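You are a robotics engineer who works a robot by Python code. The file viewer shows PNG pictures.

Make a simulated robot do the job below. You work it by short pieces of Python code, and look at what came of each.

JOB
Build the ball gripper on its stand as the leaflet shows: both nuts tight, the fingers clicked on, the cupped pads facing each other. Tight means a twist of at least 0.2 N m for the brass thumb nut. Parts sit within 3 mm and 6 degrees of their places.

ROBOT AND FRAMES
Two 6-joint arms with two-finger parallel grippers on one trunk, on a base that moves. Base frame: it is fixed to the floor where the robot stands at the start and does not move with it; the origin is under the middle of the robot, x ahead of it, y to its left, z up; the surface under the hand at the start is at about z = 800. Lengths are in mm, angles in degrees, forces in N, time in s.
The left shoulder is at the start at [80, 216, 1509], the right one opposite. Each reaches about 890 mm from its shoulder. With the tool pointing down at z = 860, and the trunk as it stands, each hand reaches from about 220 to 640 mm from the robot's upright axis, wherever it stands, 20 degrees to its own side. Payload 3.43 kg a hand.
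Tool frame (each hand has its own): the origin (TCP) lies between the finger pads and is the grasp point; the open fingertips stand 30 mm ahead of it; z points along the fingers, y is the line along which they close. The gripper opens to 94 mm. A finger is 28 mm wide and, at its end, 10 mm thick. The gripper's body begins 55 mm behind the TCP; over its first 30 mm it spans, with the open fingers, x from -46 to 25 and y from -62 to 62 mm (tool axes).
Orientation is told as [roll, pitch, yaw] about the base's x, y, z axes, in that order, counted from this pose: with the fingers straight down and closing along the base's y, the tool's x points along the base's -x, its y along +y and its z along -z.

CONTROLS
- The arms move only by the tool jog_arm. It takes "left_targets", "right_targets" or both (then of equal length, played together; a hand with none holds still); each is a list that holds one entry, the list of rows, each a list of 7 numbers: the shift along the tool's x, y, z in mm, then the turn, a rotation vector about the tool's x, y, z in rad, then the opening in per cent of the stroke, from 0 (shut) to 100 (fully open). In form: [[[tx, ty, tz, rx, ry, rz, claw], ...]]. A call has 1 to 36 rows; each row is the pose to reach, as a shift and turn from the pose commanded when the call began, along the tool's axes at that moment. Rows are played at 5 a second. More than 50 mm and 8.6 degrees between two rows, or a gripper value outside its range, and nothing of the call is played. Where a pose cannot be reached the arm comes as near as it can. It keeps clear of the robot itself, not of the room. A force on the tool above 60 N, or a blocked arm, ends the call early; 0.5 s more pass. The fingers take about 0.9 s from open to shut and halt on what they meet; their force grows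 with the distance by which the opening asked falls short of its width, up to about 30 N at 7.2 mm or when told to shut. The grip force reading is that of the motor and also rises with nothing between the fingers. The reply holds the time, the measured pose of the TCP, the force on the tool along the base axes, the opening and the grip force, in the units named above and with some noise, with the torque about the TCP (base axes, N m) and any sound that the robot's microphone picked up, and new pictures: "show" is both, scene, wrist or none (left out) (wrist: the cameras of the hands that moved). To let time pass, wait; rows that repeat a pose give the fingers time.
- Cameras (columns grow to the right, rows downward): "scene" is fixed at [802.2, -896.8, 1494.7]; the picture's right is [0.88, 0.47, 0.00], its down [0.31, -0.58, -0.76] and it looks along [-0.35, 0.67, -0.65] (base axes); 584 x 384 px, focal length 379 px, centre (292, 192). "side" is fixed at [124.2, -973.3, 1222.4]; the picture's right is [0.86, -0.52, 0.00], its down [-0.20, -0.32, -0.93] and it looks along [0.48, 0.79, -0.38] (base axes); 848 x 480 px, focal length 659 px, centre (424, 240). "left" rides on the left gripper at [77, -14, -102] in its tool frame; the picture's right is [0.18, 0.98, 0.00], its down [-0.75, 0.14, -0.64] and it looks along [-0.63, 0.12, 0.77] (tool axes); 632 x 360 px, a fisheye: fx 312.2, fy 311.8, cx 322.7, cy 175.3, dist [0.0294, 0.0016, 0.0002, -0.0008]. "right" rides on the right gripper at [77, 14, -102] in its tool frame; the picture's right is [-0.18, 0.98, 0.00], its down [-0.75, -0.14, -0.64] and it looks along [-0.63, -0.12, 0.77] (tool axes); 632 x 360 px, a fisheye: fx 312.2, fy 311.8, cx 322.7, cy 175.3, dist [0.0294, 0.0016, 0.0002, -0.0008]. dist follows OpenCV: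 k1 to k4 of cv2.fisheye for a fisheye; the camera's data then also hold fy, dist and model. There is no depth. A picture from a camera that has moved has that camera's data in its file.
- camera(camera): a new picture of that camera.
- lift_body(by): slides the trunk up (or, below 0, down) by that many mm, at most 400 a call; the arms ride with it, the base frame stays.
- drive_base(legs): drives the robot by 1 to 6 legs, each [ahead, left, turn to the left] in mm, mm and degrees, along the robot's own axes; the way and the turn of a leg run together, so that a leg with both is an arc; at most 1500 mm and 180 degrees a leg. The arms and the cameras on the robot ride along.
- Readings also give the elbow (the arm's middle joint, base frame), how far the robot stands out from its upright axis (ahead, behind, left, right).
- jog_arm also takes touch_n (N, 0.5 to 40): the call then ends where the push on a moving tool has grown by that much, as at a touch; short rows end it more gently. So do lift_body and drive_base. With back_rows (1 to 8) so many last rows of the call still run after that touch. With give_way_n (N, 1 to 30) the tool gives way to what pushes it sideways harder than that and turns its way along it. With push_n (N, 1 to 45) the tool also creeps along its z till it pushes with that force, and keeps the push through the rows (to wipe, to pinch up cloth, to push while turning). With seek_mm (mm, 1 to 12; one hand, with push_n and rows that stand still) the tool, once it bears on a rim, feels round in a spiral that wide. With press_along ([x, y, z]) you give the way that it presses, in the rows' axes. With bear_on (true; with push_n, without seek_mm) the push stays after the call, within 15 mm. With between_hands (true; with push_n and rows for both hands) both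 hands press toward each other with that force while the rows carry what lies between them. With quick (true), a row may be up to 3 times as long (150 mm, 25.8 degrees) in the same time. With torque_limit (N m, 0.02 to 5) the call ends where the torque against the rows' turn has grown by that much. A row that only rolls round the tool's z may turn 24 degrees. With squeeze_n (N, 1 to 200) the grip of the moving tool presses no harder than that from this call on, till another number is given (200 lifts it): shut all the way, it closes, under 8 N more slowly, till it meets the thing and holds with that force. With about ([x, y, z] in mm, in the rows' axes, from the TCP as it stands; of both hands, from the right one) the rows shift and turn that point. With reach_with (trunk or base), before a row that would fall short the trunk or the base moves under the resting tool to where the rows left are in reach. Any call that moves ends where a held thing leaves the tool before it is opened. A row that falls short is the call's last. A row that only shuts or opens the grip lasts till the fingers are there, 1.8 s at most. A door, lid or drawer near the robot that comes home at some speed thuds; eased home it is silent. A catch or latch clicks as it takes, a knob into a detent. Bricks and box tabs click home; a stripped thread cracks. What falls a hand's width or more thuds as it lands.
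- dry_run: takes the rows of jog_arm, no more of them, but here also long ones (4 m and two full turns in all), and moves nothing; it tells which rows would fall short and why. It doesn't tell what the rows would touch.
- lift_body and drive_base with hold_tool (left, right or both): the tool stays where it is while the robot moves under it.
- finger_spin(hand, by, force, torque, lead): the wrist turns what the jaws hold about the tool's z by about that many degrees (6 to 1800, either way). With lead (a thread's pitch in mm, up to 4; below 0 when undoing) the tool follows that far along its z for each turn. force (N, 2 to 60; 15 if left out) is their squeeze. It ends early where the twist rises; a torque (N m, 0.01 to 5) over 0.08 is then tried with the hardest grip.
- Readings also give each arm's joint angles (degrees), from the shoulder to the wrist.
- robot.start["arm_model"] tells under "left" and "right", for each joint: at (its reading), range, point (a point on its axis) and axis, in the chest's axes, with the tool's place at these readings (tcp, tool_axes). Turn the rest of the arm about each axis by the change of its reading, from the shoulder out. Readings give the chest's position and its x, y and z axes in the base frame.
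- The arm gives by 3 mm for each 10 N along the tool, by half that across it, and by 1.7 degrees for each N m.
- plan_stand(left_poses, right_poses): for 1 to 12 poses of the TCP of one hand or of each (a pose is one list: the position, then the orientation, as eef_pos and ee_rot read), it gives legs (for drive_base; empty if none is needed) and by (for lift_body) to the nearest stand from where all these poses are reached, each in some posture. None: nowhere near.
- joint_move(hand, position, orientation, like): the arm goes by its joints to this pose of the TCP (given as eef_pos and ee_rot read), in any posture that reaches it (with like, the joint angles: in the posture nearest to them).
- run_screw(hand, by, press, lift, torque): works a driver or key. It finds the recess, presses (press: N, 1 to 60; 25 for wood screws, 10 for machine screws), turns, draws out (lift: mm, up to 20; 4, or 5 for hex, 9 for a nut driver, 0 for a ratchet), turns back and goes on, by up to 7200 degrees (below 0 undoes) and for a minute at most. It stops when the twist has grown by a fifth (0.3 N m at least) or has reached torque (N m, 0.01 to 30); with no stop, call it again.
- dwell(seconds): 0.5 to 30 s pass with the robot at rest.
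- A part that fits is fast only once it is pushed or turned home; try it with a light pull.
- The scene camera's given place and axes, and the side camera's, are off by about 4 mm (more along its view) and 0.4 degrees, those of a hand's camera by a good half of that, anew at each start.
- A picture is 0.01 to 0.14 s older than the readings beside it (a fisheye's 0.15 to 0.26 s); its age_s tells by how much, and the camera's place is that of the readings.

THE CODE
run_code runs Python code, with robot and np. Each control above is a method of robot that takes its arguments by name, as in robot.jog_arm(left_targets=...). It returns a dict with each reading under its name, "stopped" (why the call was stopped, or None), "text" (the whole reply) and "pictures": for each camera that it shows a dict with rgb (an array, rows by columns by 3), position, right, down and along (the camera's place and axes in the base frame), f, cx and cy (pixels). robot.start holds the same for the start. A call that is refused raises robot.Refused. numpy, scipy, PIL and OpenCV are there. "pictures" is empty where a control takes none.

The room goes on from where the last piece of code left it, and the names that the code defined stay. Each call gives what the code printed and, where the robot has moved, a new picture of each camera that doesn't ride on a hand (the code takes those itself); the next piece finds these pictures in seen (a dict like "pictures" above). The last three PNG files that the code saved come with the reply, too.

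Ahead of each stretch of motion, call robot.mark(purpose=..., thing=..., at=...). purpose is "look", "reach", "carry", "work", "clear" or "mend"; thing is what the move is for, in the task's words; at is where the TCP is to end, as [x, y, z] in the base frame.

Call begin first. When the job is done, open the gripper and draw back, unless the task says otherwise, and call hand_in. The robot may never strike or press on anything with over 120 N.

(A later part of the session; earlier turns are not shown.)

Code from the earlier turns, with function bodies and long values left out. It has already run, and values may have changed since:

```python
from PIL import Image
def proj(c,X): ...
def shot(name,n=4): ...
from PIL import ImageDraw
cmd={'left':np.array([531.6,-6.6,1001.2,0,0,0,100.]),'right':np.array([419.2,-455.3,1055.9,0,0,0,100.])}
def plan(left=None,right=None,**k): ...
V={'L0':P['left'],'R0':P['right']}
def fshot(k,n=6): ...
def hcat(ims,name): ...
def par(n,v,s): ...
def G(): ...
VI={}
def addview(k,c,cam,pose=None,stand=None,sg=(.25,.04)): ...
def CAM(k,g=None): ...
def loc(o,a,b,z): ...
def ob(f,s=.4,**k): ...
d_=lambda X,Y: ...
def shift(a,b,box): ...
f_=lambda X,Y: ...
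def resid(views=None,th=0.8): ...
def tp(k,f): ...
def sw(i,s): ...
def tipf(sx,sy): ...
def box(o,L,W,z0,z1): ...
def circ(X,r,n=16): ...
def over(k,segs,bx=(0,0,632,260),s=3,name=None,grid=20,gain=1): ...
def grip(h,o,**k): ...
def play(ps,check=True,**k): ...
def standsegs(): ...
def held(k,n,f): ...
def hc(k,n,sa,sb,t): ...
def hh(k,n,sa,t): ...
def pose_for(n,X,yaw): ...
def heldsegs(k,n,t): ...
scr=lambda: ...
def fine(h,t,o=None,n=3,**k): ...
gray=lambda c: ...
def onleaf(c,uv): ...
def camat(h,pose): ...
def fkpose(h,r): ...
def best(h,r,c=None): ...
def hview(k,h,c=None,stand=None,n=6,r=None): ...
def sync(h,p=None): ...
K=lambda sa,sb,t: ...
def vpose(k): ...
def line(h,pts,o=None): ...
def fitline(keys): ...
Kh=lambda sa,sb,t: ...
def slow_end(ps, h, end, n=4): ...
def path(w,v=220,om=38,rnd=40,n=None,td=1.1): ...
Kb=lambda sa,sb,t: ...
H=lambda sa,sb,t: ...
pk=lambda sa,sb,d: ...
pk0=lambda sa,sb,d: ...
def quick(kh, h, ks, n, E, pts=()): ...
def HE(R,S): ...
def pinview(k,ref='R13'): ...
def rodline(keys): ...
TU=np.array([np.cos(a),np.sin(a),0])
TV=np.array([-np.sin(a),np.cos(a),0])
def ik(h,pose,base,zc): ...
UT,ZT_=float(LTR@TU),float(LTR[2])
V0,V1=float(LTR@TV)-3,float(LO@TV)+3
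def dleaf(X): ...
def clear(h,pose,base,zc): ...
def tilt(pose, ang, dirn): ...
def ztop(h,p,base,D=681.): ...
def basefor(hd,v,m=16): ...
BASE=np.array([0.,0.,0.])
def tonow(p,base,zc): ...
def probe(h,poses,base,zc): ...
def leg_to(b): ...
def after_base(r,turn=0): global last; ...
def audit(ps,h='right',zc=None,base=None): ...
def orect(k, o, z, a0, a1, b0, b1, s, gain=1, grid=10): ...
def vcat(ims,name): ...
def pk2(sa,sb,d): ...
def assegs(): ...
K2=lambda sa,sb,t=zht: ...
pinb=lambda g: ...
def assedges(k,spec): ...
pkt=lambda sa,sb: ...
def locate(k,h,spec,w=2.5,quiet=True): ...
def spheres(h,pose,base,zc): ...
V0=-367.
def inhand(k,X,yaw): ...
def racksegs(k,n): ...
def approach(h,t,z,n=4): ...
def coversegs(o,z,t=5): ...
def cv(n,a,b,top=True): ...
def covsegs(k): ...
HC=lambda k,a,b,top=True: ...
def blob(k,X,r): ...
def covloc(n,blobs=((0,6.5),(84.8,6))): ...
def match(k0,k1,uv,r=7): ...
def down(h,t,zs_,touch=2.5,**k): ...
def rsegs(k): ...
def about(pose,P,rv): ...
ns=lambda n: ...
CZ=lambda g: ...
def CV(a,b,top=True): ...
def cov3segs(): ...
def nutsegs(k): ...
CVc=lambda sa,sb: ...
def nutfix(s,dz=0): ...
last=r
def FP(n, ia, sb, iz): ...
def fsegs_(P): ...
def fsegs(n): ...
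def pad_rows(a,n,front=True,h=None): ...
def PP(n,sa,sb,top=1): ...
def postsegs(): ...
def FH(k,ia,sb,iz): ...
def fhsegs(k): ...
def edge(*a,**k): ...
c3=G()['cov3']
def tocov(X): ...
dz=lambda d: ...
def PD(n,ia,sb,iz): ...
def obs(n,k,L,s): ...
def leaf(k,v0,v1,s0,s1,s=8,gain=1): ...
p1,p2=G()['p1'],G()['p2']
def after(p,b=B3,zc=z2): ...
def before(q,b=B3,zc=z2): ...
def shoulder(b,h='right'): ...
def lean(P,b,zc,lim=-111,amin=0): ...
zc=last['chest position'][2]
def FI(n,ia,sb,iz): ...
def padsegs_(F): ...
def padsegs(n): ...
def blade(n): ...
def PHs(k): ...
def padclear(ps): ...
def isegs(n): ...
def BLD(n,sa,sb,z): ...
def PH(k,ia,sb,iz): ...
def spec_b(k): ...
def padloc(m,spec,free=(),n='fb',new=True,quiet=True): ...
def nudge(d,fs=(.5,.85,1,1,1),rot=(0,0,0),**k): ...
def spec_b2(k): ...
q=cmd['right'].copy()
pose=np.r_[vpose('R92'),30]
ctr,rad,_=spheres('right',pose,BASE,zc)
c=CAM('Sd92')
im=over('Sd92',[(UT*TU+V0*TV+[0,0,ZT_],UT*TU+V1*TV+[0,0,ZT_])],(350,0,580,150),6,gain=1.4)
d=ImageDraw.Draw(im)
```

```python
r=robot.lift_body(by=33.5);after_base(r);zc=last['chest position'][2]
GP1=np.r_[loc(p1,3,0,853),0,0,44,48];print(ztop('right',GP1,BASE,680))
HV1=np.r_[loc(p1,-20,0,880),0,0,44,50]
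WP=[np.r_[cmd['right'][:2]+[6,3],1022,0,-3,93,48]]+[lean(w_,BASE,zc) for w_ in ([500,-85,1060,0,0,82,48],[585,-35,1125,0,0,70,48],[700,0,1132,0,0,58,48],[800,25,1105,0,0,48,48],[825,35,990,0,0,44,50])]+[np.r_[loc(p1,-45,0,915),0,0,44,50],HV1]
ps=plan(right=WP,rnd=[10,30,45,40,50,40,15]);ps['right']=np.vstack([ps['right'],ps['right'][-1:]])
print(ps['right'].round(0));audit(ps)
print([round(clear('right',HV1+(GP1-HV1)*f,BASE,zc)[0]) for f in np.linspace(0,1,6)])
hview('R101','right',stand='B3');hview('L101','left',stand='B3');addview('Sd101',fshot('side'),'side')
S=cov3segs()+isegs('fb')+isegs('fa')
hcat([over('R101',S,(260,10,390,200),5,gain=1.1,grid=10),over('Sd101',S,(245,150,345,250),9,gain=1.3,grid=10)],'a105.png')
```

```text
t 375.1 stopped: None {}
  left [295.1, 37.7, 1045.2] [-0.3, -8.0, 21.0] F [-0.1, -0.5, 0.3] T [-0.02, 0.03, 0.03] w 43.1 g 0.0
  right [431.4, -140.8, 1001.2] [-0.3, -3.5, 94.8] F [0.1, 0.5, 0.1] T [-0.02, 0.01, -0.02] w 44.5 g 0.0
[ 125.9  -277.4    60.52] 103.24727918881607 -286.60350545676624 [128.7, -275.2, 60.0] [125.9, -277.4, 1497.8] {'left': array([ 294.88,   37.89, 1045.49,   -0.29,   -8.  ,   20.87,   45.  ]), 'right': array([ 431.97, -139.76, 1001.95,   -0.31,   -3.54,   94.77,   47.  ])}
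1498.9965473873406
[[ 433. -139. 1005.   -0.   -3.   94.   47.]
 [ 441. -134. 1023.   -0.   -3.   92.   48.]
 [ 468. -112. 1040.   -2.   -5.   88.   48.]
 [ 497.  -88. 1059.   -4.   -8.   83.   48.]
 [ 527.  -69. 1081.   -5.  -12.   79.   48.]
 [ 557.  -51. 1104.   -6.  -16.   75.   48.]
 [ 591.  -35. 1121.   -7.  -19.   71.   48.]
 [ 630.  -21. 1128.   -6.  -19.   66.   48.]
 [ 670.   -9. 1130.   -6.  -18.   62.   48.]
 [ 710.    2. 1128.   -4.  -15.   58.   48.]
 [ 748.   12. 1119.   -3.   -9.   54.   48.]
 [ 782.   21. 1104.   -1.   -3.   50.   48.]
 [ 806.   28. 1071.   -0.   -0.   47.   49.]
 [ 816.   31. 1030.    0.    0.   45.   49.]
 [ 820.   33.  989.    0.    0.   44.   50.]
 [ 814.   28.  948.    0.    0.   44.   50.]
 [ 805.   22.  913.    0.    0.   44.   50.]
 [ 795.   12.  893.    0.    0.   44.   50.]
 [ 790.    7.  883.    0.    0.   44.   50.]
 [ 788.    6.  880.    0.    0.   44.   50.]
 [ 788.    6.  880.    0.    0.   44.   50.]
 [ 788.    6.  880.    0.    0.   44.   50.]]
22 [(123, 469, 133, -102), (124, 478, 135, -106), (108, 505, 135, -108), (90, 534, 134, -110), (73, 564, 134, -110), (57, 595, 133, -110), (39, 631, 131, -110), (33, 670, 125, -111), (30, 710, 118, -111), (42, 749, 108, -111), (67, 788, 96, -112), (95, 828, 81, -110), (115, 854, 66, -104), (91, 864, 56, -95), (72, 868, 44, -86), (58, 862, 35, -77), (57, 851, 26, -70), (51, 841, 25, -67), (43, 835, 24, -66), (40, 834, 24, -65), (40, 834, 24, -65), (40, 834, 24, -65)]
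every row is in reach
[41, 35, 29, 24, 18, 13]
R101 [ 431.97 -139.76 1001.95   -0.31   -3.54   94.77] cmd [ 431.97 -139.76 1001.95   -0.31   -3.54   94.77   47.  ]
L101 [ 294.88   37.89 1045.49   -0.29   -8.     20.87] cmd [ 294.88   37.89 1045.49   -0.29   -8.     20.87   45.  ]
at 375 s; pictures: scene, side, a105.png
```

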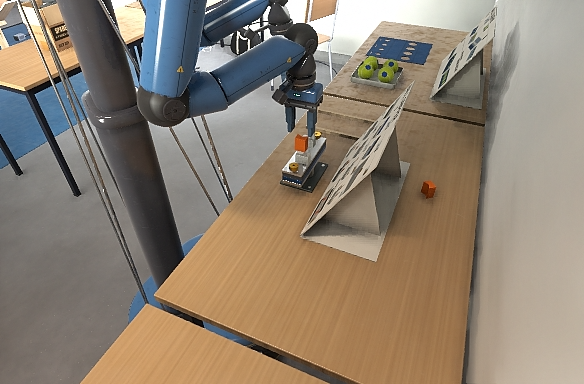

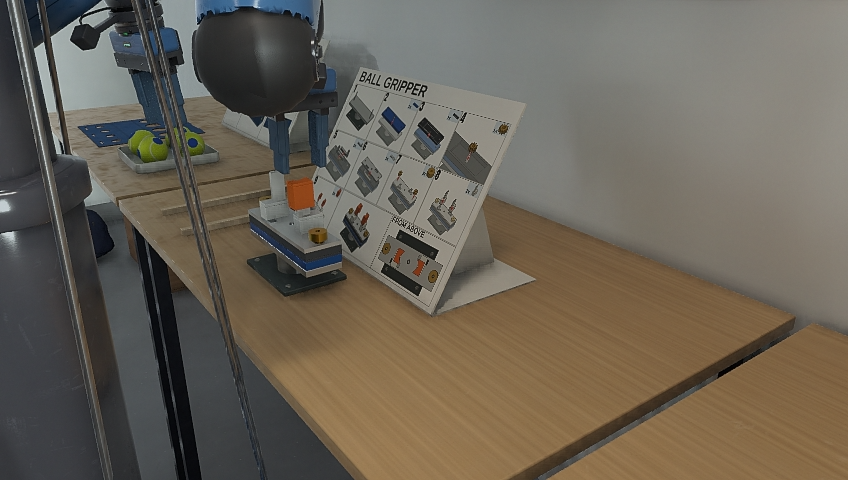

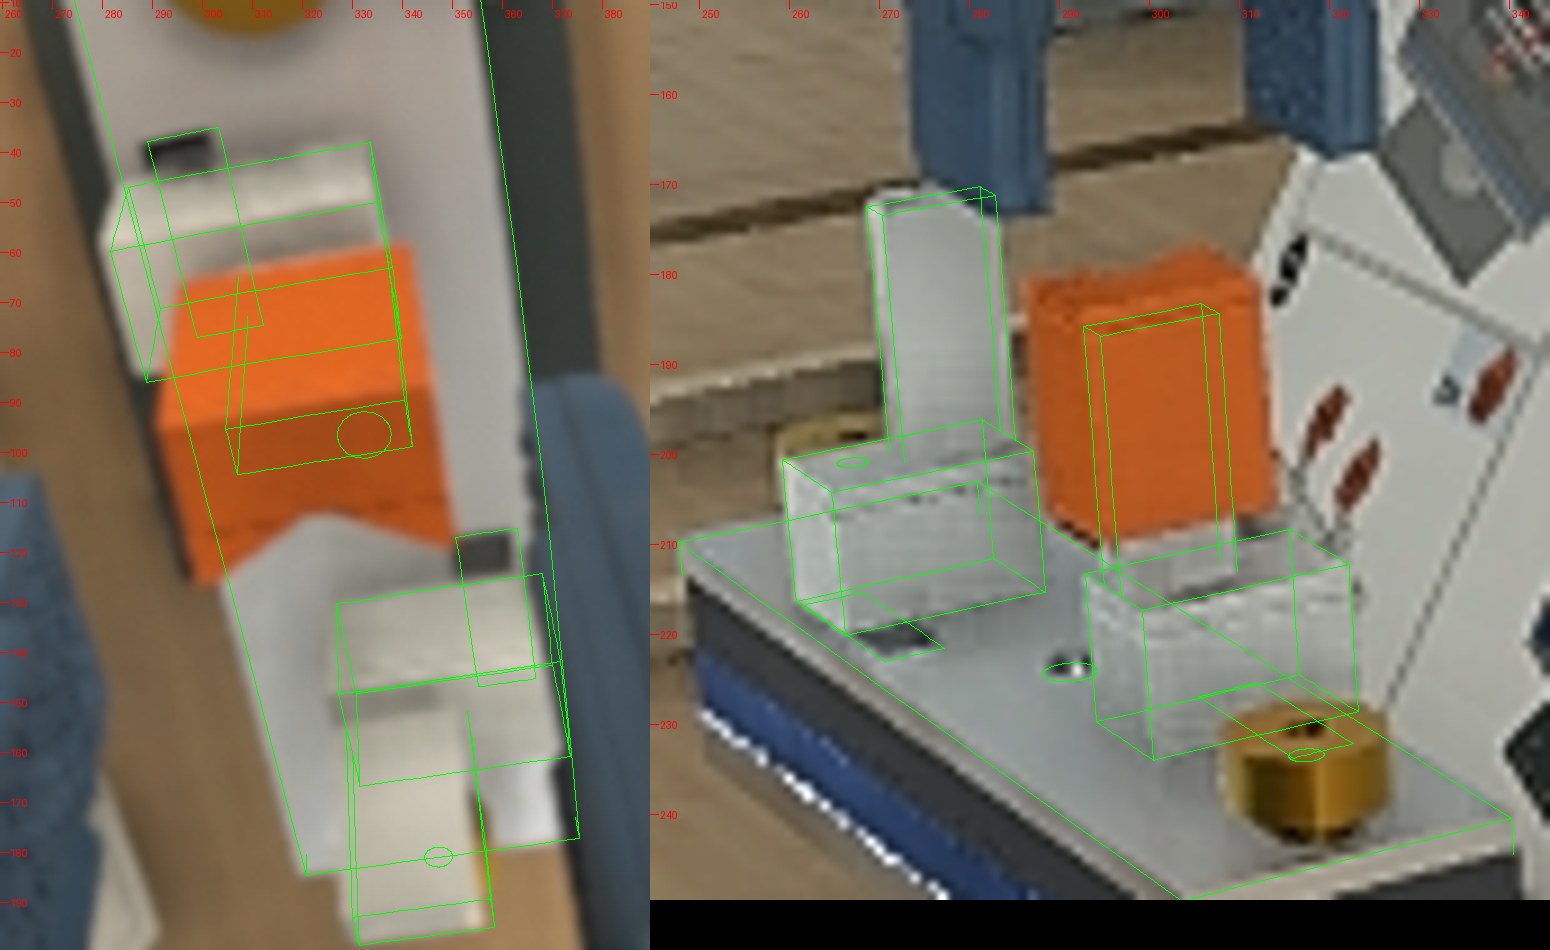

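```python
import inspect
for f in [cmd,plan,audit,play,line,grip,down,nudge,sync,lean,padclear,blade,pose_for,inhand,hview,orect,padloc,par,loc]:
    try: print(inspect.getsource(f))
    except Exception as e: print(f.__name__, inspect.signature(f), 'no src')
print(np.round(np.array(ps),1))
print(spec_b)
print(p1, GP1 if 'GP1' in globals() else None)
```

```text
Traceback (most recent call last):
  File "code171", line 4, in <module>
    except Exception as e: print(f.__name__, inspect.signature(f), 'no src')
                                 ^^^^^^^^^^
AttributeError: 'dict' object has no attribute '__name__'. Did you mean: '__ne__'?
at 375 s; pictures: none, as the robot has not moved
```

```python
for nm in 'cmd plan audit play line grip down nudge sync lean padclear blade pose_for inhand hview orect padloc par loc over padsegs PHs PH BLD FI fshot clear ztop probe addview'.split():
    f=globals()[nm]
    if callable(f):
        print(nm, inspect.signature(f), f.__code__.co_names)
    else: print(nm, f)
print(np.round(np.array(ps),1) if not isinstance(ps[0],tuple) else ps)
print(spec_b)
print(p1, GP1 if 'GP1' in globals() else None, HV1)
```

```text
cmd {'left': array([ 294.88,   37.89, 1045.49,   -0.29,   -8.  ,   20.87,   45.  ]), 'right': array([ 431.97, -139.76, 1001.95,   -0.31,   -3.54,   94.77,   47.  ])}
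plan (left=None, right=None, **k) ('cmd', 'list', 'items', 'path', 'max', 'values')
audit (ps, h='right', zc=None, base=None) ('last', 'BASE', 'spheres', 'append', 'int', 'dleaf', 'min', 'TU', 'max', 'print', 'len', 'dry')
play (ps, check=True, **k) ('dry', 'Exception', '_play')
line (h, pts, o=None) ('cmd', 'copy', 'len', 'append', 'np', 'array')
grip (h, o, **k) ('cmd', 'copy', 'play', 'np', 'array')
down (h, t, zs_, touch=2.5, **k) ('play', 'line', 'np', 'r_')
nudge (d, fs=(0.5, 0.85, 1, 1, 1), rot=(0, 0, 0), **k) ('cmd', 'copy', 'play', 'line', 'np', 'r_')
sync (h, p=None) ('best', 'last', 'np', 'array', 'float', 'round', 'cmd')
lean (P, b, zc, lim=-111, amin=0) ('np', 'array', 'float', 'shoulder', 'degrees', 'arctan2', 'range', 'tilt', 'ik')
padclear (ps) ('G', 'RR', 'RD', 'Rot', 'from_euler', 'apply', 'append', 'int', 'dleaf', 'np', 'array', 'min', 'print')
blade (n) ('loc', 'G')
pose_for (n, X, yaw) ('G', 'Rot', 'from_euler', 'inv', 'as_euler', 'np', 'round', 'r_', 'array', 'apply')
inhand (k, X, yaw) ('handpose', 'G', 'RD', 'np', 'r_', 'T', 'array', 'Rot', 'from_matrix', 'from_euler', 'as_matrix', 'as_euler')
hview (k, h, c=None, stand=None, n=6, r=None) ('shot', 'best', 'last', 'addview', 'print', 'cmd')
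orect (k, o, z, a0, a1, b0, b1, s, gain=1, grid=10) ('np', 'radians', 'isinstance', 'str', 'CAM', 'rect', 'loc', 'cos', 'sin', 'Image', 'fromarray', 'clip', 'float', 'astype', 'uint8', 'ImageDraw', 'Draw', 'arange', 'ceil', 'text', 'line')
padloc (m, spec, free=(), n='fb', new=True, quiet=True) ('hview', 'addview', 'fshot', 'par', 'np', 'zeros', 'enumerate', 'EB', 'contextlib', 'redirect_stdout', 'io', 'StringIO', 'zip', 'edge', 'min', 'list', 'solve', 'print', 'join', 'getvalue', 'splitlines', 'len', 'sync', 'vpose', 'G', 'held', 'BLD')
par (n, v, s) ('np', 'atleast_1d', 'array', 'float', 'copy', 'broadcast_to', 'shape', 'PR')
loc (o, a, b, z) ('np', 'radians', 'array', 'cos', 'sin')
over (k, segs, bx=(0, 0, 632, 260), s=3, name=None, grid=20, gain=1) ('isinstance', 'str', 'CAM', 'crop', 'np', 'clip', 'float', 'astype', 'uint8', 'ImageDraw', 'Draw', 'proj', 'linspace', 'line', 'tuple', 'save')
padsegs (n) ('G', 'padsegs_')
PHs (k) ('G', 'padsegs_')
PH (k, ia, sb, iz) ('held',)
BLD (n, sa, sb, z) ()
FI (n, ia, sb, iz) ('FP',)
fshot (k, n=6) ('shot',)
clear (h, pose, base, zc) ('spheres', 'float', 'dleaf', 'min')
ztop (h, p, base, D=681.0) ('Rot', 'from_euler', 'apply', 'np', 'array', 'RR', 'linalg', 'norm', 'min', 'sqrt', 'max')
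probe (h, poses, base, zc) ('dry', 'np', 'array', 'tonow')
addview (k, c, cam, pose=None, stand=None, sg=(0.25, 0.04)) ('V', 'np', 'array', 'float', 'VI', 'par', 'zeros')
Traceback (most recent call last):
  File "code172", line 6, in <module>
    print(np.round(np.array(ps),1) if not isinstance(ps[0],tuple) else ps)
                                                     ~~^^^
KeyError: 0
at 375 s; pictures: none, as the robot has not moved
```

```python
print({k:np.round(np.array(v),1) for k,v in ps.items()})
print(spec_b)
print(p1, GP1 if 'GP1' in globals() else None, HV1)
audit(ps)
```

```text
{'right': array([[ 433. , -139.2, 1005.4,   -0.3,   -3.4,   94.5,   47.2],
       [ 441.3, -133.9, 1023.4,   -0.2,   -3.3,   92.5,   48. ],
       [ 467.7, -112. , 1040.2,   -1.8,   -5.5,   87.9,   48. ],
       [ 497. ,  -88.5, 1058.7,   -3.5,   -8.1,   83. ,   48. ],
       [ 527. ,  -69.1, 1080.6,   -4.9,  -11.8,   78.8,   48. ],
       [ 557.2,  -51.4, 1103.5,   -6.2,  -15.9,   74.9,   48. ],
       [ 591.4,  -34.9, 1120.8,   -6.8,  -18.5,   70.7,   48. ],
       [ 630.3,  -21.2, 1127.8,   -6.5,  -18.8,   66.4,   48. ],
       [ 670.3,   -9.1, 1130. ,   -5.7,  -17.8,   62. ,   48. ],
       [ 710.5,    2.3, 1127.5,   -4.4,  -14.7,   57.7,   48. ],
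       [ 747.5,   11.9, 1119.2,   -2.7,   -9.1,   53.7,   48. ],
       [ 782.3,   20.8, 1103.7,   -1. ,   -3.3,   49.8,   48.1],
       [ 806.3,   27.7, 1070.8,   -0.1,   -0.2,   46.9,   48.6],
       [ 816.2,   31.5, 1030.3,    0. ,    0. ,   45.4,   49.3],
       [ 820.5,   32.6,  988.8,    0. ,    0. ,   44.3,   49.8],
       [ 814.4,   28.5,  947.9,    0. ,    0. ,   44. ,   50. ],
       [ 804.7,   21.7,  913.3,    0. ,    0. ,   44. ,   50. ],
       [ 794.7,   12.3,  892.6,    0. ,    0. ,   44. ,   50. ],
       [ 789.7,    7.4,  882.8,    0. ,    0. ,   44. ,   50. ],
       [ 788.3,    6.1,  880.2,    0. ,    0. ,   44. ,   50. ],
       [ 788.2,    6. ,  880. ,    0. ,    0. ,   44. ,   50. ],
       [ 788.2,    6. ,  880. ,    0. ,    0. ,   44. ,   50. ]])}
<function spec_b at 0x7f9a7395f880>
[ 773.82   -7.88 -136.  ] [771.66  -9.96 853.     0.     0.    44.    48.  ] [788.21   6.01 880.     0.     0.    44.    50.  ]
22 [(123, 469, 133, -102), (124, 478, 135, -106), (108, 505, 135, -108), (90, 534, 134, -110), (73, 564, 134, -110), (57, 595, 133, -110), (39, 631, 131, -110), (33, 670, 125, -111), (30, 710, 118, -111), (42, 749, 108, -111), (67, 788, 96, -112), (95, 828, 81, -110), (115, 854, 66, -104), (91, 864, 56, -95), (72, 868, 44, -86), (58, 862, 35, -77), (57, 851, 26, -70), (51, 841, 25, -67), (43, 835, 24, -66), (40, 834, 24, -65), (40, 834, 24, -65), (40, 834, 24, -65)]
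every row is in reach
at 375 s; pictures: scene, side
```

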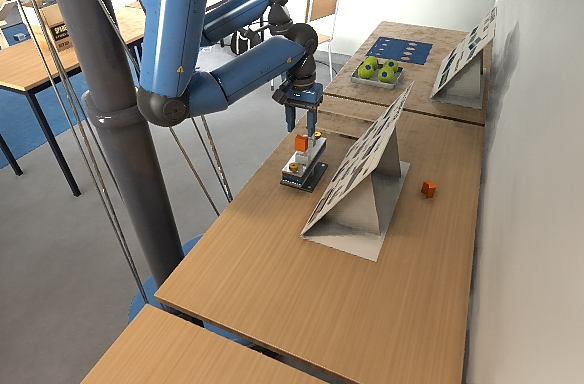

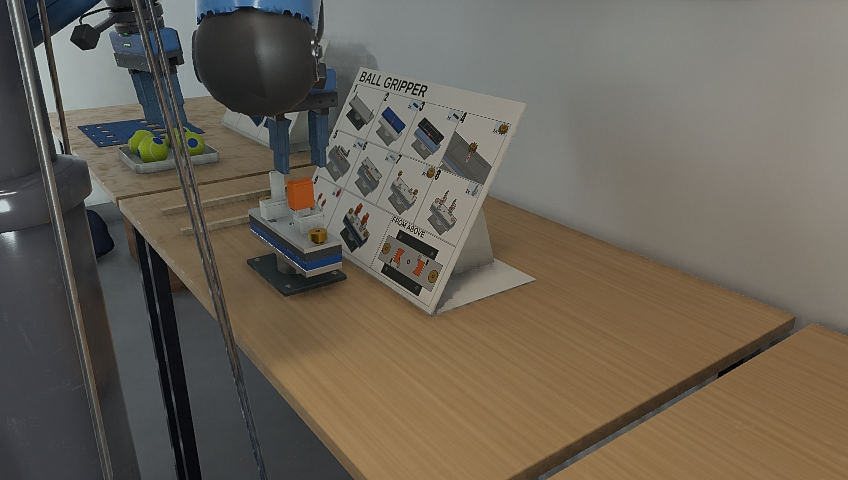

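```python
robot.mark(purpose='reach',thing='second cupped pad',at=[float(x) for x in GP1[:3]])
r=play(ps)
hview('r102','right',stand='B3')
print(list(V.keys())[-8:])
a=orect('r102',p1,839,-20,45,-30,30,10)
b=Image.fromarray(V['r102']['rgb']) if isinstance(V['r102'],dict) and 'rgb' in V['r102'] else None
print(type(V['r102']), V['r102'].keys() if isinstance(V['r102'],dict) else '')
a.save('a106.png')
```

```text
t 379.6 stopped: None {"right joints allow a turn about the tool's z of": [180.0, -160.0]}
  right [788.7, 5.3, 879.0] [-0.2, 0.2, 44.0] F [0.7, 0.1, -0.3] T [0.02, 0.01, 0.0] w 47.7 g 0.0
r102 [788.55   4.53 879.22  -0.12   0.29  43.91] cmd [788.21   6.01 880.     0.     0.    44.    50.  ]
['Sd99', 'R100', 'L100', 'Sd100', 'R101', 'L101', 'Sd101', 'r102']
<class 'dict'> dict_keys(['position', 'right', 'down', 'along', 'f', 'cx', 'cy', 'fy', 'dist', 'model', 'age_s', 'rgb'])
at 380 s; pictures: scene, side, a106.png
```

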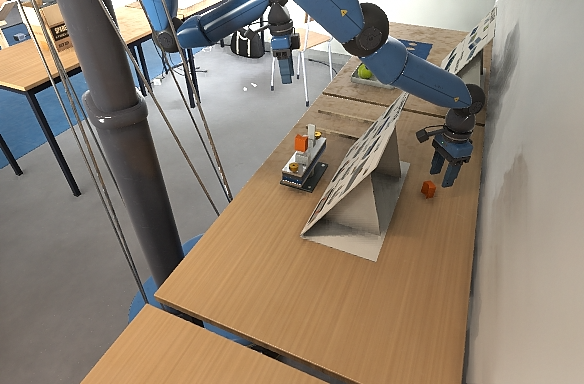

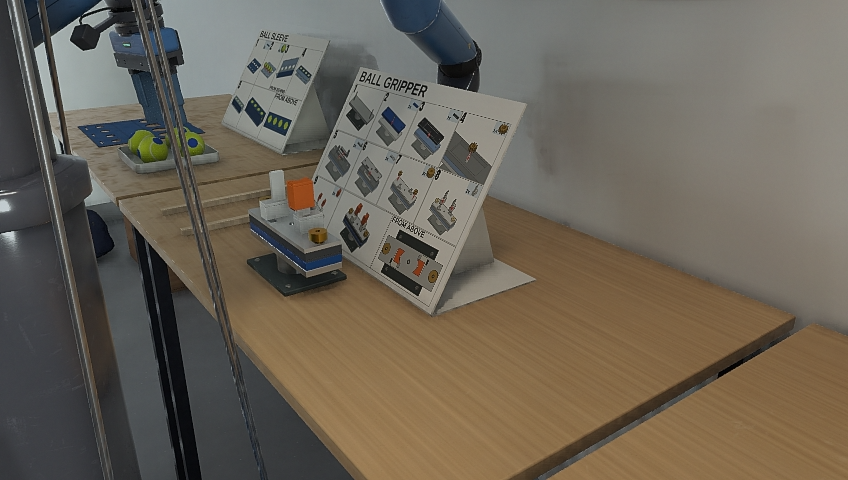

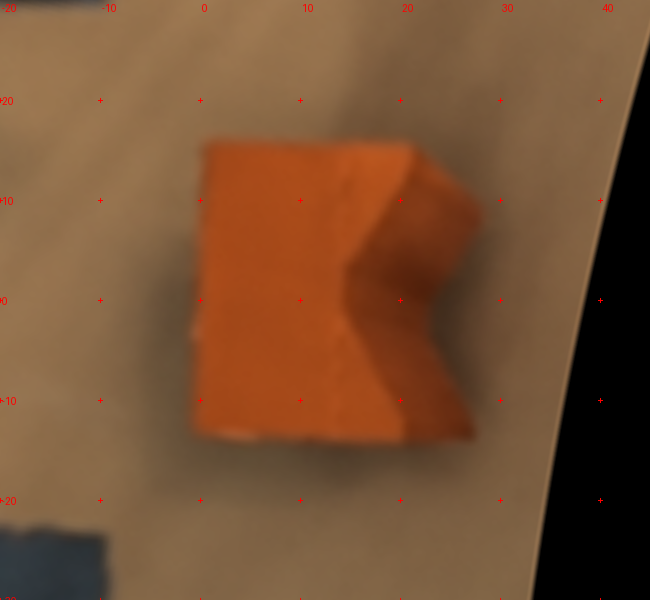

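```python
q=loc(p1,-0.2,1.1,0); p1n=np.array([q[0],q[1],-137.4])
sync('right')
print(cmd['right'])
GP1=np.r_[loc(p1n,3,0,853.5),0,0,42.6,50]
mid=np.r_[loc(p1n,-5,0,864),0,0,43.0,50]
ps=plan(right=[mid,GP1])
print(np.round(np.array(ps['right']),1)); audit(ps)
Image.fromarray(V['r102']['rgb']).resize((1264,720),Image.LANCZOS).save('a107.png')
```

```text
[788.55   4.53 879.22  -0.12   0.29  43.91  50.  ]
[[787.5   3.6 877.7  -0.1   0.3  43.8  50. ]
 [782.7  -1.  870.4  -0.1   0.1  43.4  50. ]
 [777.1  -6.3 861.5  -0.    0.   42.9  50. ]
 [773.7  -9.5 855.6   0.    0.   42.7  50. ]
 [772.6 -10.5 853.7   0.    0.   42.6  50. ]
 [772.5 -10.6 853.5   0.    0.   42.6  50. ]]
6 [(39, 833, 23, -65), (30, 828, 25, -65), (20, 821, 26, -64), (15, 817, 26, -63), (13, 816, 25, -63), (13, 816, 25, -63)]
every row is in reach
at 380 s; pictures: scene, side, a107.png
```

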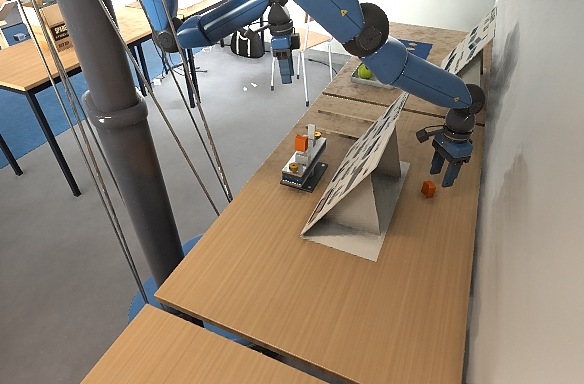

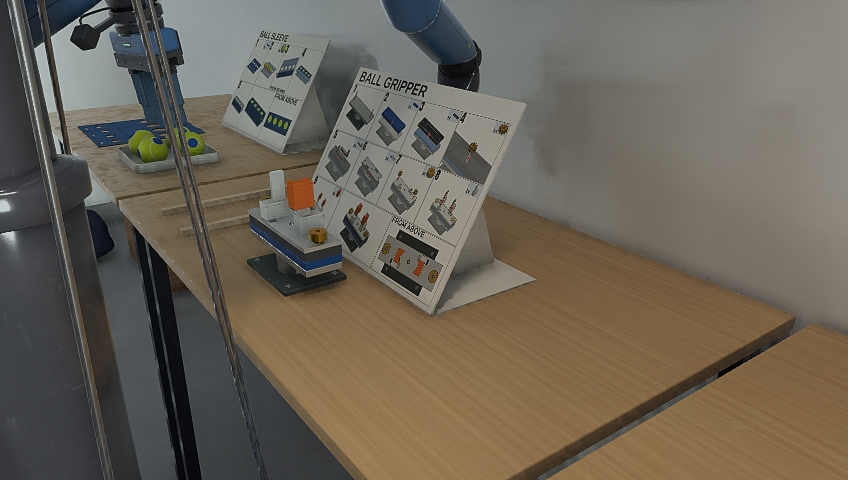

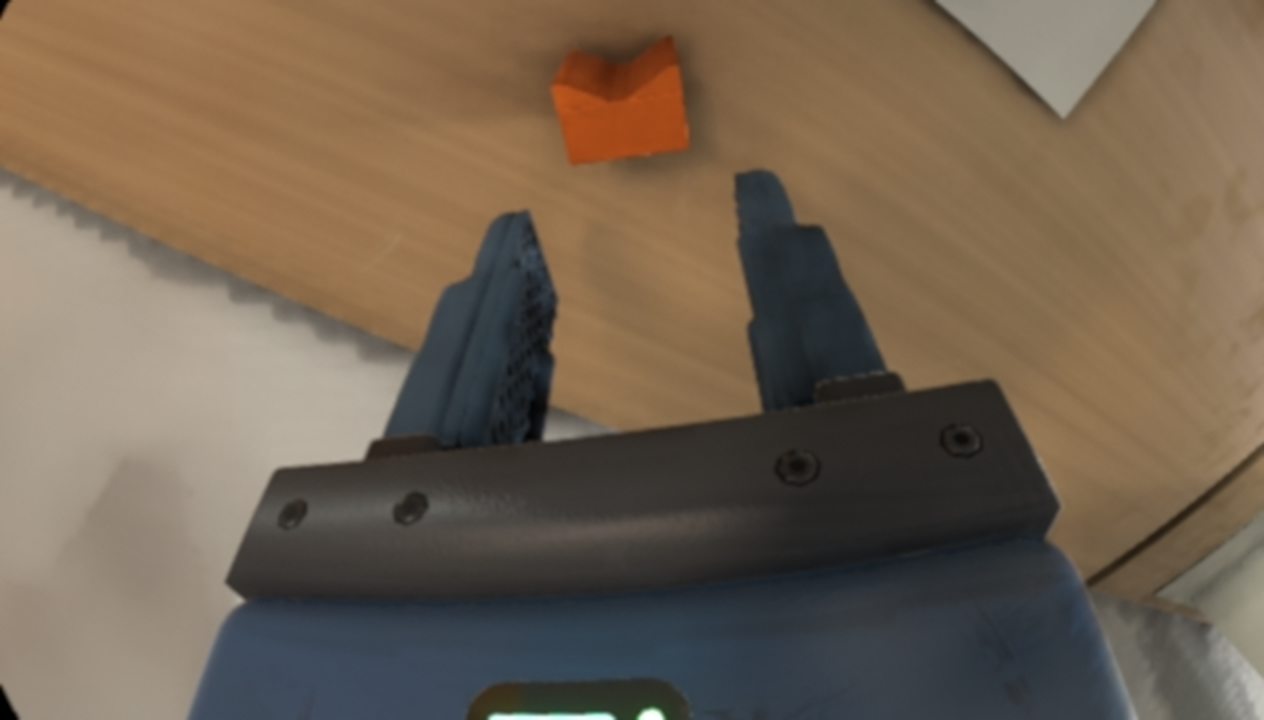

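```python
robot.mark(purpose='reach',thing='second cupped pad',at=[float(x) for x in GP1[:3]])
r=play(ps,touch_n=6)
hview('r103','right',stand='B3')
a=orect('r103',p1n,839,-20,45,-30,30,10)
hcat([a,Image.fromarray(V['r103']['rgb']).crop((160,0,480,240)).resize((800,600),Image.LANCZOS)],'a108.png')
```

```text
t 381.5 stopped: None {"right joints allow a turn about the tool's z of": [180.0, -160.0]}
  right [771.8, -11.5, 852.1] [0.1, 0.0, 42.3] F [0.6, 0.5, -0.6] T [0.03, -0.03, -0.01] w 47.7 g 0.0
r103 [771.99 -10.92 853.11   0.14   0.01  42.39] cmd [772.52 -10.56 853.5    0.     0.    42.6   50.  ]
at 382 s; pictures: scene, side, a108.png
```

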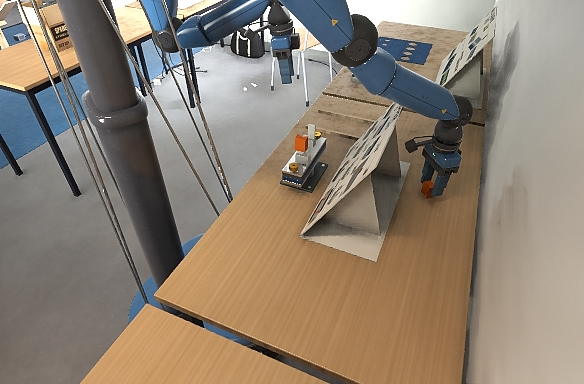

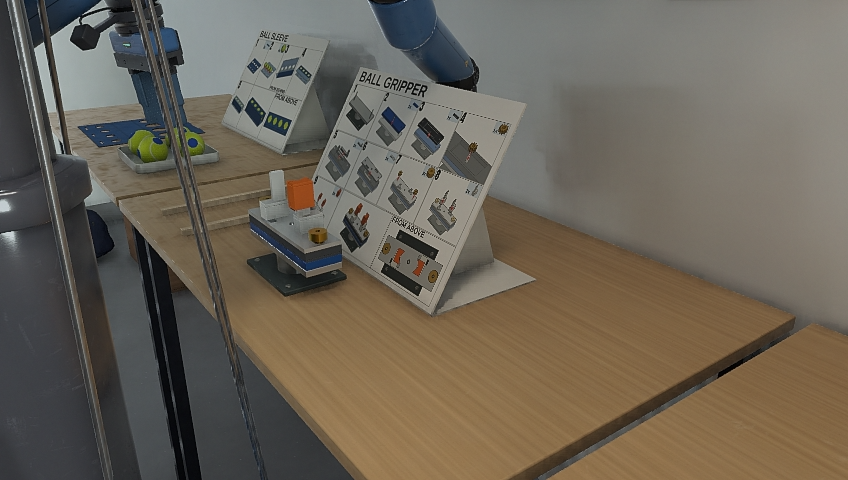

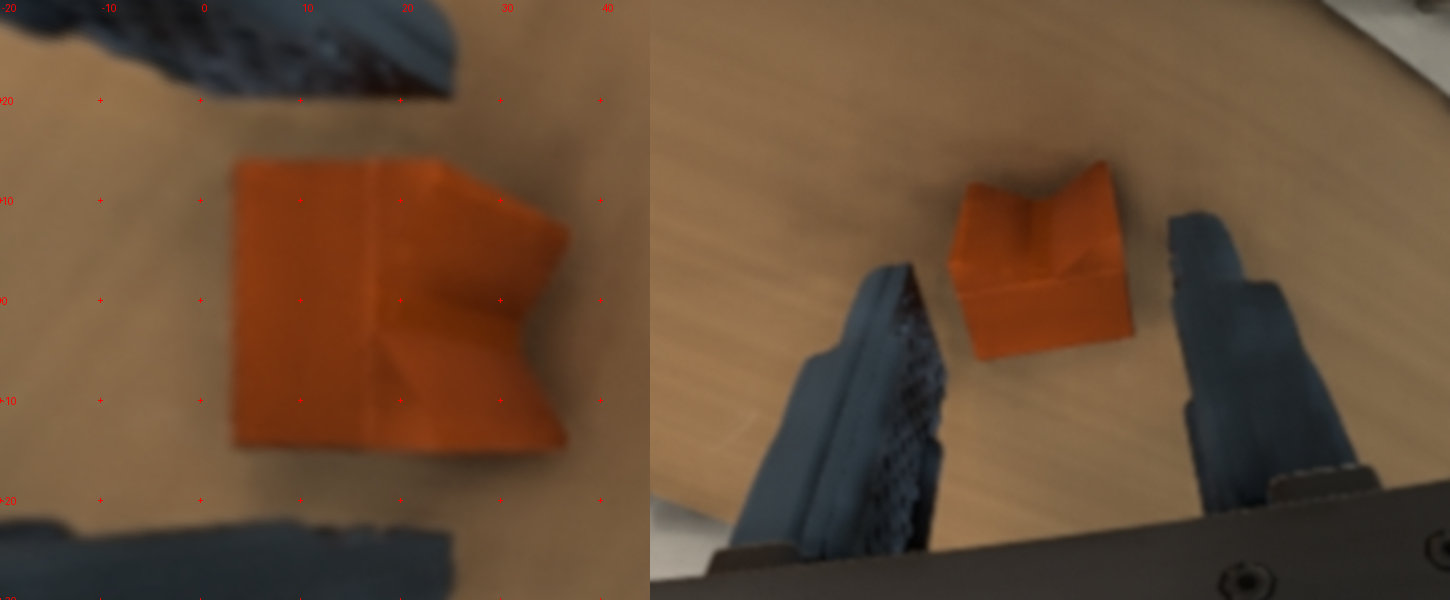

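```python
hview('r104','right',stand='B3')
a=orect('r104',p1n,839,-20,45,-30,30,10)
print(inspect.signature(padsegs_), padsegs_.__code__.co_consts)
print([k for k in V.keys() if k[0] in 'Ss'][-20:])
c=shot('scene',8) if 'n' in inspect.signature(shot).parameters else shot('scene')
V['sc104']=c
b=Image.fromarray(c['rgb'].astype(np.uint8)).crop((400,130,480,210)).resize((800,800),Image.BICUBIC)
hcat([a,b],'a109.png')
print(VI.get('Sd101'), [ (k,VI[k][0] if isinstance(VI[k],(tuple,list)) else VI[k].get('cam')) for k in list(VI.keys())[-10:]])
```

```text
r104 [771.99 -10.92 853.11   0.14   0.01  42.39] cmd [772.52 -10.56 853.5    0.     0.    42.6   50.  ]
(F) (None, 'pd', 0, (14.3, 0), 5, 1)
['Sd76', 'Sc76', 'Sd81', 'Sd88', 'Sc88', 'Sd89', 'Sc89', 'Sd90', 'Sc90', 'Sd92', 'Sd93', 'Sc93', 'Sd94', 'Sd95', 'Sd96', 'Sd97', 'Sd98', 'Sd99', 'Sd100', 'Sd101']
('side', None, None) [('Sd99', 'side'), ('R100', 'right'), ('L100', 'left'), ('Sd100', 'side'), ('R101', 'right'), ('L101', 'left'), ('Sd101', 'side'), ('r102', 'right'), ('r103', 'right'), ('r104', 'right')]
at 382 s; pictures: a109.png
```

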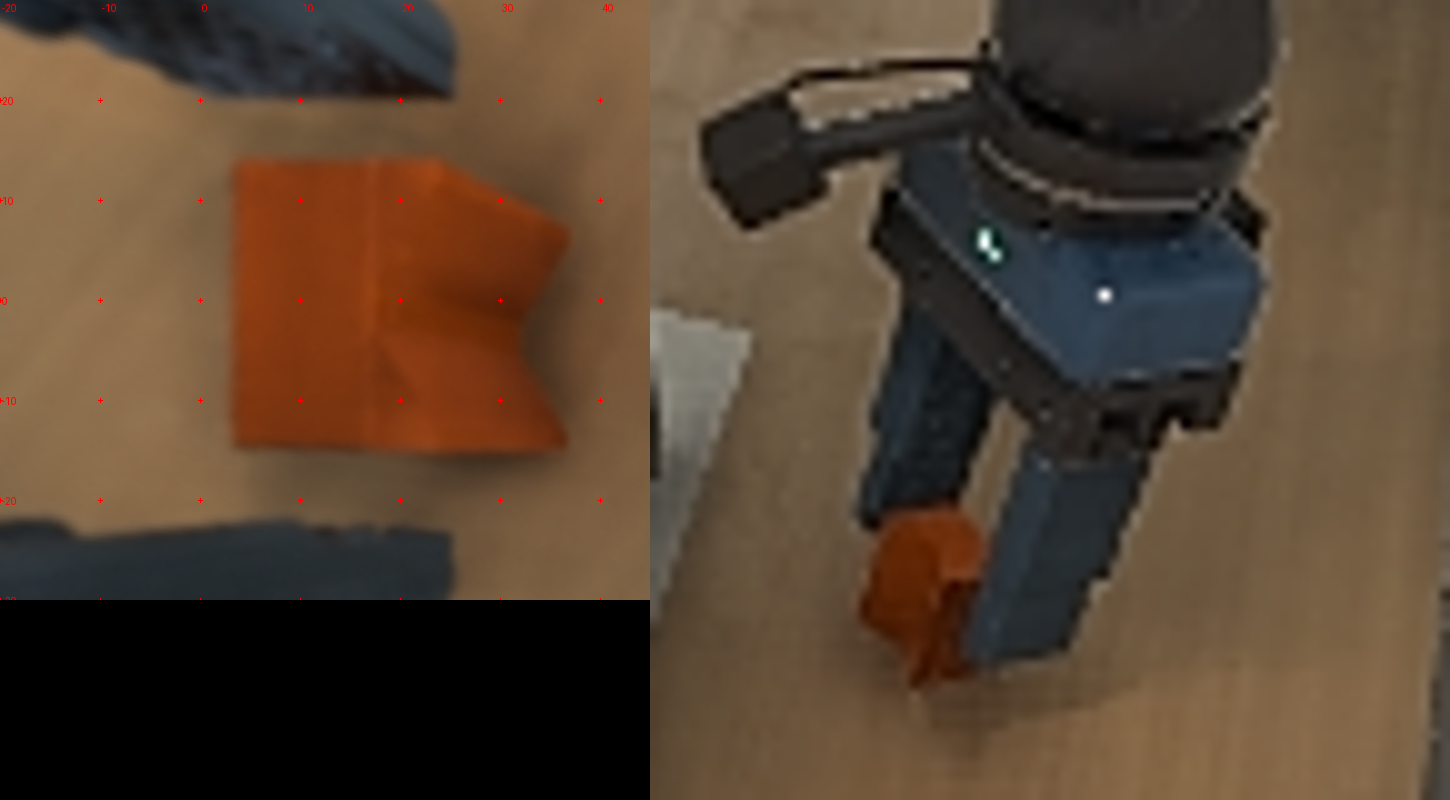

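```python
c=shot('side',6); V['sd104']=c
A=V['Sd101']['rgb'].astype(np.float32).mean(2); B=c['rgb'].astype(np.float32).mean(2)
import cv2
for bx in [(400,90,520,200),(370,200,470,310),(240,160,350,290)]:
    x0,y0,x1,y1=bx
    w=cv2.createHanningWindow((x1-x0,y1-y0),cv2.CV_32F)
    print(bx,cv2.phaseCorrelate(A[y0:y1,x0:x1].copy(),B[y0:y1,x0:x1].copy(),w))
print(G()['pd'], G()['pH'])
```

```text
(400, 90, 520, 200) ((0.0006162375472200665, -0.0012508022389638995), 1.0014061829033825)
(370, 200, 470, 310) ((-0.0021484713452508686, 0.0020129382660911688), 1.0003979661862055)
(240, 160, 350, 290) ((0.023838572578341655, 0.48865086798973323), 0.984327922426624)
[21.45 14.83 38.  ] [ -1.17   0.45 -51.65   0.13   3.41   0.01]
at 382 s; pictures: none, as the robot has not moved
```

```python
robot.mark(purpose='reach',thing='second cupped pad',at=[float(x) for x in GP1[:3]])
r=grip('right',0,check=False)
hview('r105','right',stand='B3')
a=orect('r105',p1n,837,-20,45,-30,30,10)
b=orect('r105',p1n,799,-20,45,-30,30,10)
hcat([a,b],'a110.png')
```

```text
t 382.5 stopped: None {'left_mean force': [0.13, -0.01, -0.03], 'right_mean force': [-0.08, -0.29, 0.78], "right joints allow a turn about the tool's z of": [180.0, -160.0]}
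  right [771.6, -10.8, 853.2] [0.1, 0.1, 42.3] F [-0.4, 0.2, 2.4] T [-0.03, 0.05, 0.01] w 29.7 g 29.8
r105 [772.23 -10.67 853.51   0.11   0.06  42.4 ] cmd [772.52 -10.56 853.5    0.     0.    42.6    0.  ]
at 383 s; pictures: scene, side, a110.png
```

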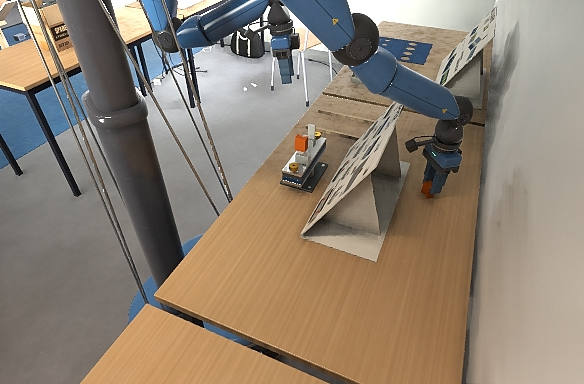

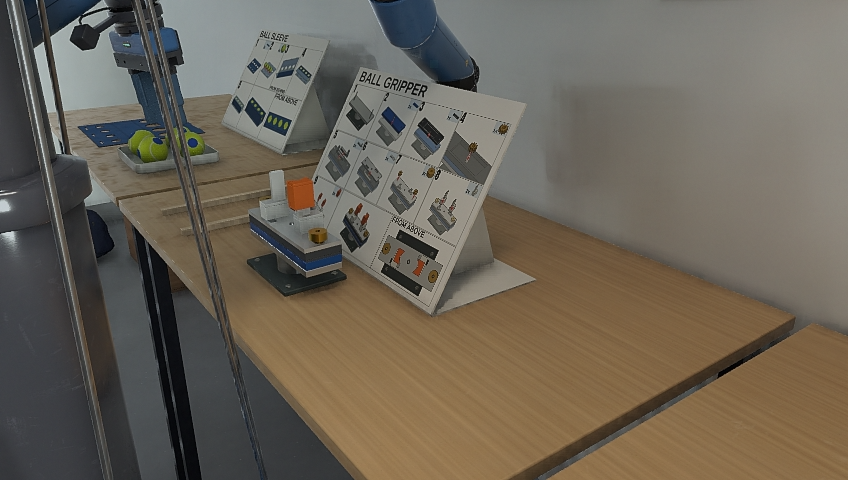

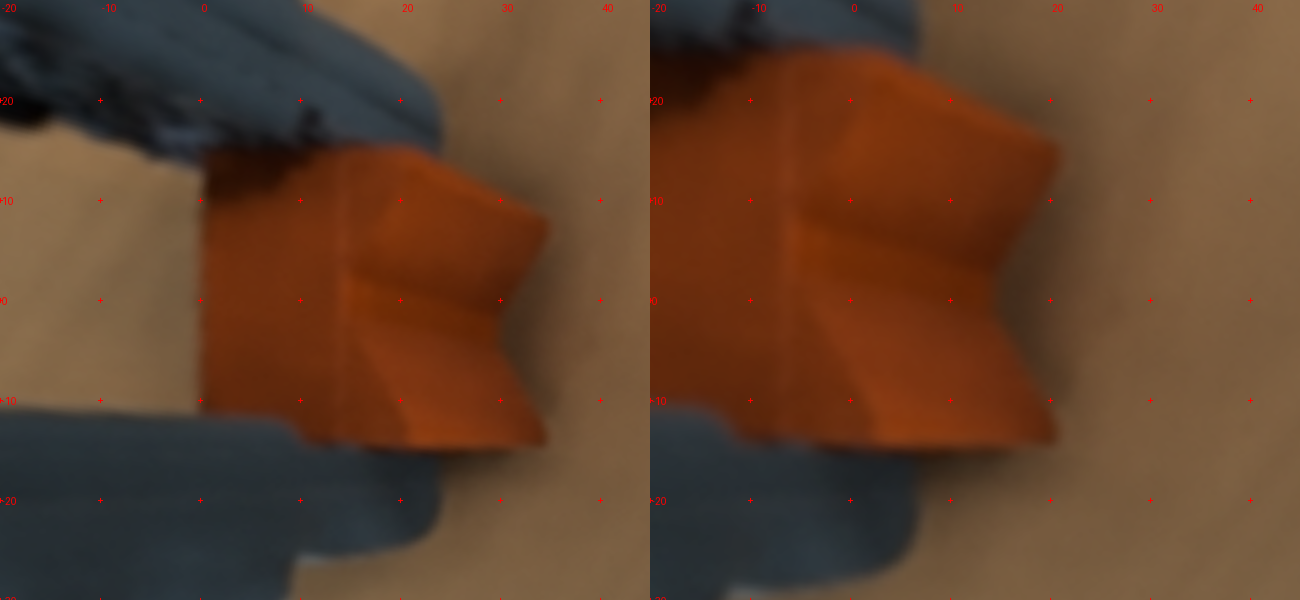

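```python
pH2_final=G()['pH'].copy()
par('pH',inhand('r105',loc(p1n,7.6,0.4,800),-137.6),[.4,.2,.5,.3,.4,.3])
print(G()['pH'])
T=pose_for('pH',blade('fa'),-85.35); print(T, blade('fa'))
T=np.array(T,float); T[5]=(T[5]+180)%360-180
print(T)
zc=1497.8
def W(P,yaw):
    q=lean(np.r_[P,0,0,yaw,0],BASE,zc); return q
for P_,y in [([800,25,1125],50),([700,0,1150],60),([575,-25,1135],74),([490,-50,1065],87)]:
    print(W(P_,y))
sb_=spec_b('R101','L101','Sd101') if len(inspect.signature(spec_b).parameters)==3 else None
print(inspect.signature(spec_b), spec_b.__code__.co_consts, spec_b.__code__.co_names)
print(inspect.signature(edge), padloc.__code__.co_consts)
```

```text
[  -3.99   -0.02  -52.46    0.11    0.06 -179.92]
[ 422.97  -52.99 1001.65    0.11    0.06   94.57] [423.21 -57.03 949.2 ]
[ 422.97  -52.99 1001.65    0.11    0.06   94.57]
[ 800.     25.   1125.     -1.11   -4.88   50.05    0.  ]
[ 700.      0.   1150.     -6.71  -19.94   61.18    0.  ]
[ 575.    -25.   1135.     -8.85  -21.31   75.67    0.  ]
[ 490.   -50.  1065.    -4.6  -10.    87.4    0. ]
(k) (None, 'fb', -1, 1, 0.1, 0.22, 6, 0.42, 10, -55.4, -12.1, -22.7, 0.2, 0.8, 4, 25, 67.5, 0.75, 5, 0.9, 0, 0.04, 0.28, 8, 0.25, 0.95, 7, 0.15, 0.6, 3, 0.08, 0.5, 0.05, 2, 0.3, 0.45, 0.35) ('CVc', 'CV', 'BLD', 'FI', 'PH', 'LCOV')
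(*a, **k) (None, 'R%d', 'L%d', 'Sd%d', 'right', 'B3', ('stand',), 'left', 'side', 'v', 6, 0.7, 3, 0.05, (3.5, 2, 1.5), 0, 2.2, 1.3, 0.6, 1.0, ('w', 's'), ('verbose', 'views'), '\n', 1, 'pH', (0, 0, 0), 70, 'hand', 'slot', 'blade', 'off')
at 383 s; pictures: none, as the robot has not moved
```

```python
HVa=np.r_[T[:2],1010,0,0,T[5],0]
wp=[np.r_[loc(p1n,0,0,862),0,0,42.6,0],np.r_[loc(p1n,-18,0,884),0,0,43,0],np.r_[loc(p1n,-45,0,920),0,0,43.5,0],np.array([823,34,995,0,0,44,0.]),np.array([815,30,1075,0,0,46,0.]),
    W([785,22,1130],51),W([700,0,1152],60),W([585,-22,1140],73),W([490,-45,1080],86),np.r_[432,-52.5,1032,0,-1,94,0],np.r_[T[:2],1018,0,0,T[5],0],HVa]
ps=plan(right=wp)
print(np.round(np.array(ps['right']),1)); audit(ps); padclear(ps)
```

```text
[[ 773.5   -9.7  856.9    0.     0.    42.6    0. ]
 [ 782.    -1.8  874.1    0.     0.    42.8    0. ]
 [ 799.1   13.9  904.2    0.     0.    43.3    0. ]
 [ 812.    25.2  942.     0.     0.    43.6    0. ]
 [ 819.1   31.1  982.5    0.     0.    44.     0. ]
 [ 819.9   32.4 1024.1    0.     0.    44.7    0. ]
 [ 814.    30.1 1065.2   -0.2   -0.7   46.1    0. ]
 [ 799.2   25.8 1103.8   -1.1   -4.6   48.7    0. ]
 [ 771.1   18.4 1130.6   -2.8  -10.3   52.7    0. ]
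 [ 733.8    8.8 1143.2   -4.9  -15.5   57.2    0. ]
 [ 693.7   -0.8 1148.9   -6.6  -19.2   61.9    0. ]
 [ 653.    -9.  1147.1   -7.6  -20.5   66.7    0. ]
 [ 612.3  -16.8 1142.4   -8.3  -20.9   71.5    0. ]
 [ 573.4  -25.  1130.6   -8.2  -19.7   76.1    0. ]
 [ 538.   -33.4 1110.3   -7.   -16.7   80.5    0. ]
 [ 503.7  -41.4 1088.1   -5.6  -13.1   84.8    0. ]
 [ 470.8  -47.4 1063.9   -3.4   -8.2   89.     0. ]
 [ 444.5  -50.8 1042.    -1.2   -3.4   92.4    0. ]
 [ 427.2  -52.8 1024.5    0.    -0.5   94.3    0. ]
 [ 423.1  -53.  1013.5    0.    -0.    94.6    0. ]
 [ 423.   -53.  1010.2    0.     0.    94.6    0. ]
 [ 423.   -53.  1010.     0.     0.    94.6    0. ]]
22 [(14, 817, 27, -64), (28, 826, 29, -67), (56, 845, 29, -70), (56, 859, 35, -77), (68, 867, 44, -85), (90, 868, 53, -93), (114, 861, 63, -101), (119, 844, 77, -107), (109, 811, 92, -110), (84, 769, 106, -111), (62, 726, 116, -111), (49, 684, 123, -111), (54, 644, 129, -111), (72, 606, 133, -111), (93, 574, 134, -111), (113, 542, 134, -111), (131, 511, 131, -112), (144, 487, 128, -113), (151, 470, 125, -113), (149, 466, 123, -111), (147, 466, 123, -111), (147, 466, 123, -110)]
every row is in reach
[(207, 804), (206, 821), (208, 851), (201, 889), (188, 930), (168, 971), (145, 1012), (125, 1049), (101, 1074), (71, 1086), (40, 1091), (25, 1089), (31, 1085), (55, 1073), (78, 1053), (99, 1031), (118, 1008), (133, 988), (140, 971), (138, 960), (137, 957), (137, 957)]
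at 383 s; pictures: scene, side
```

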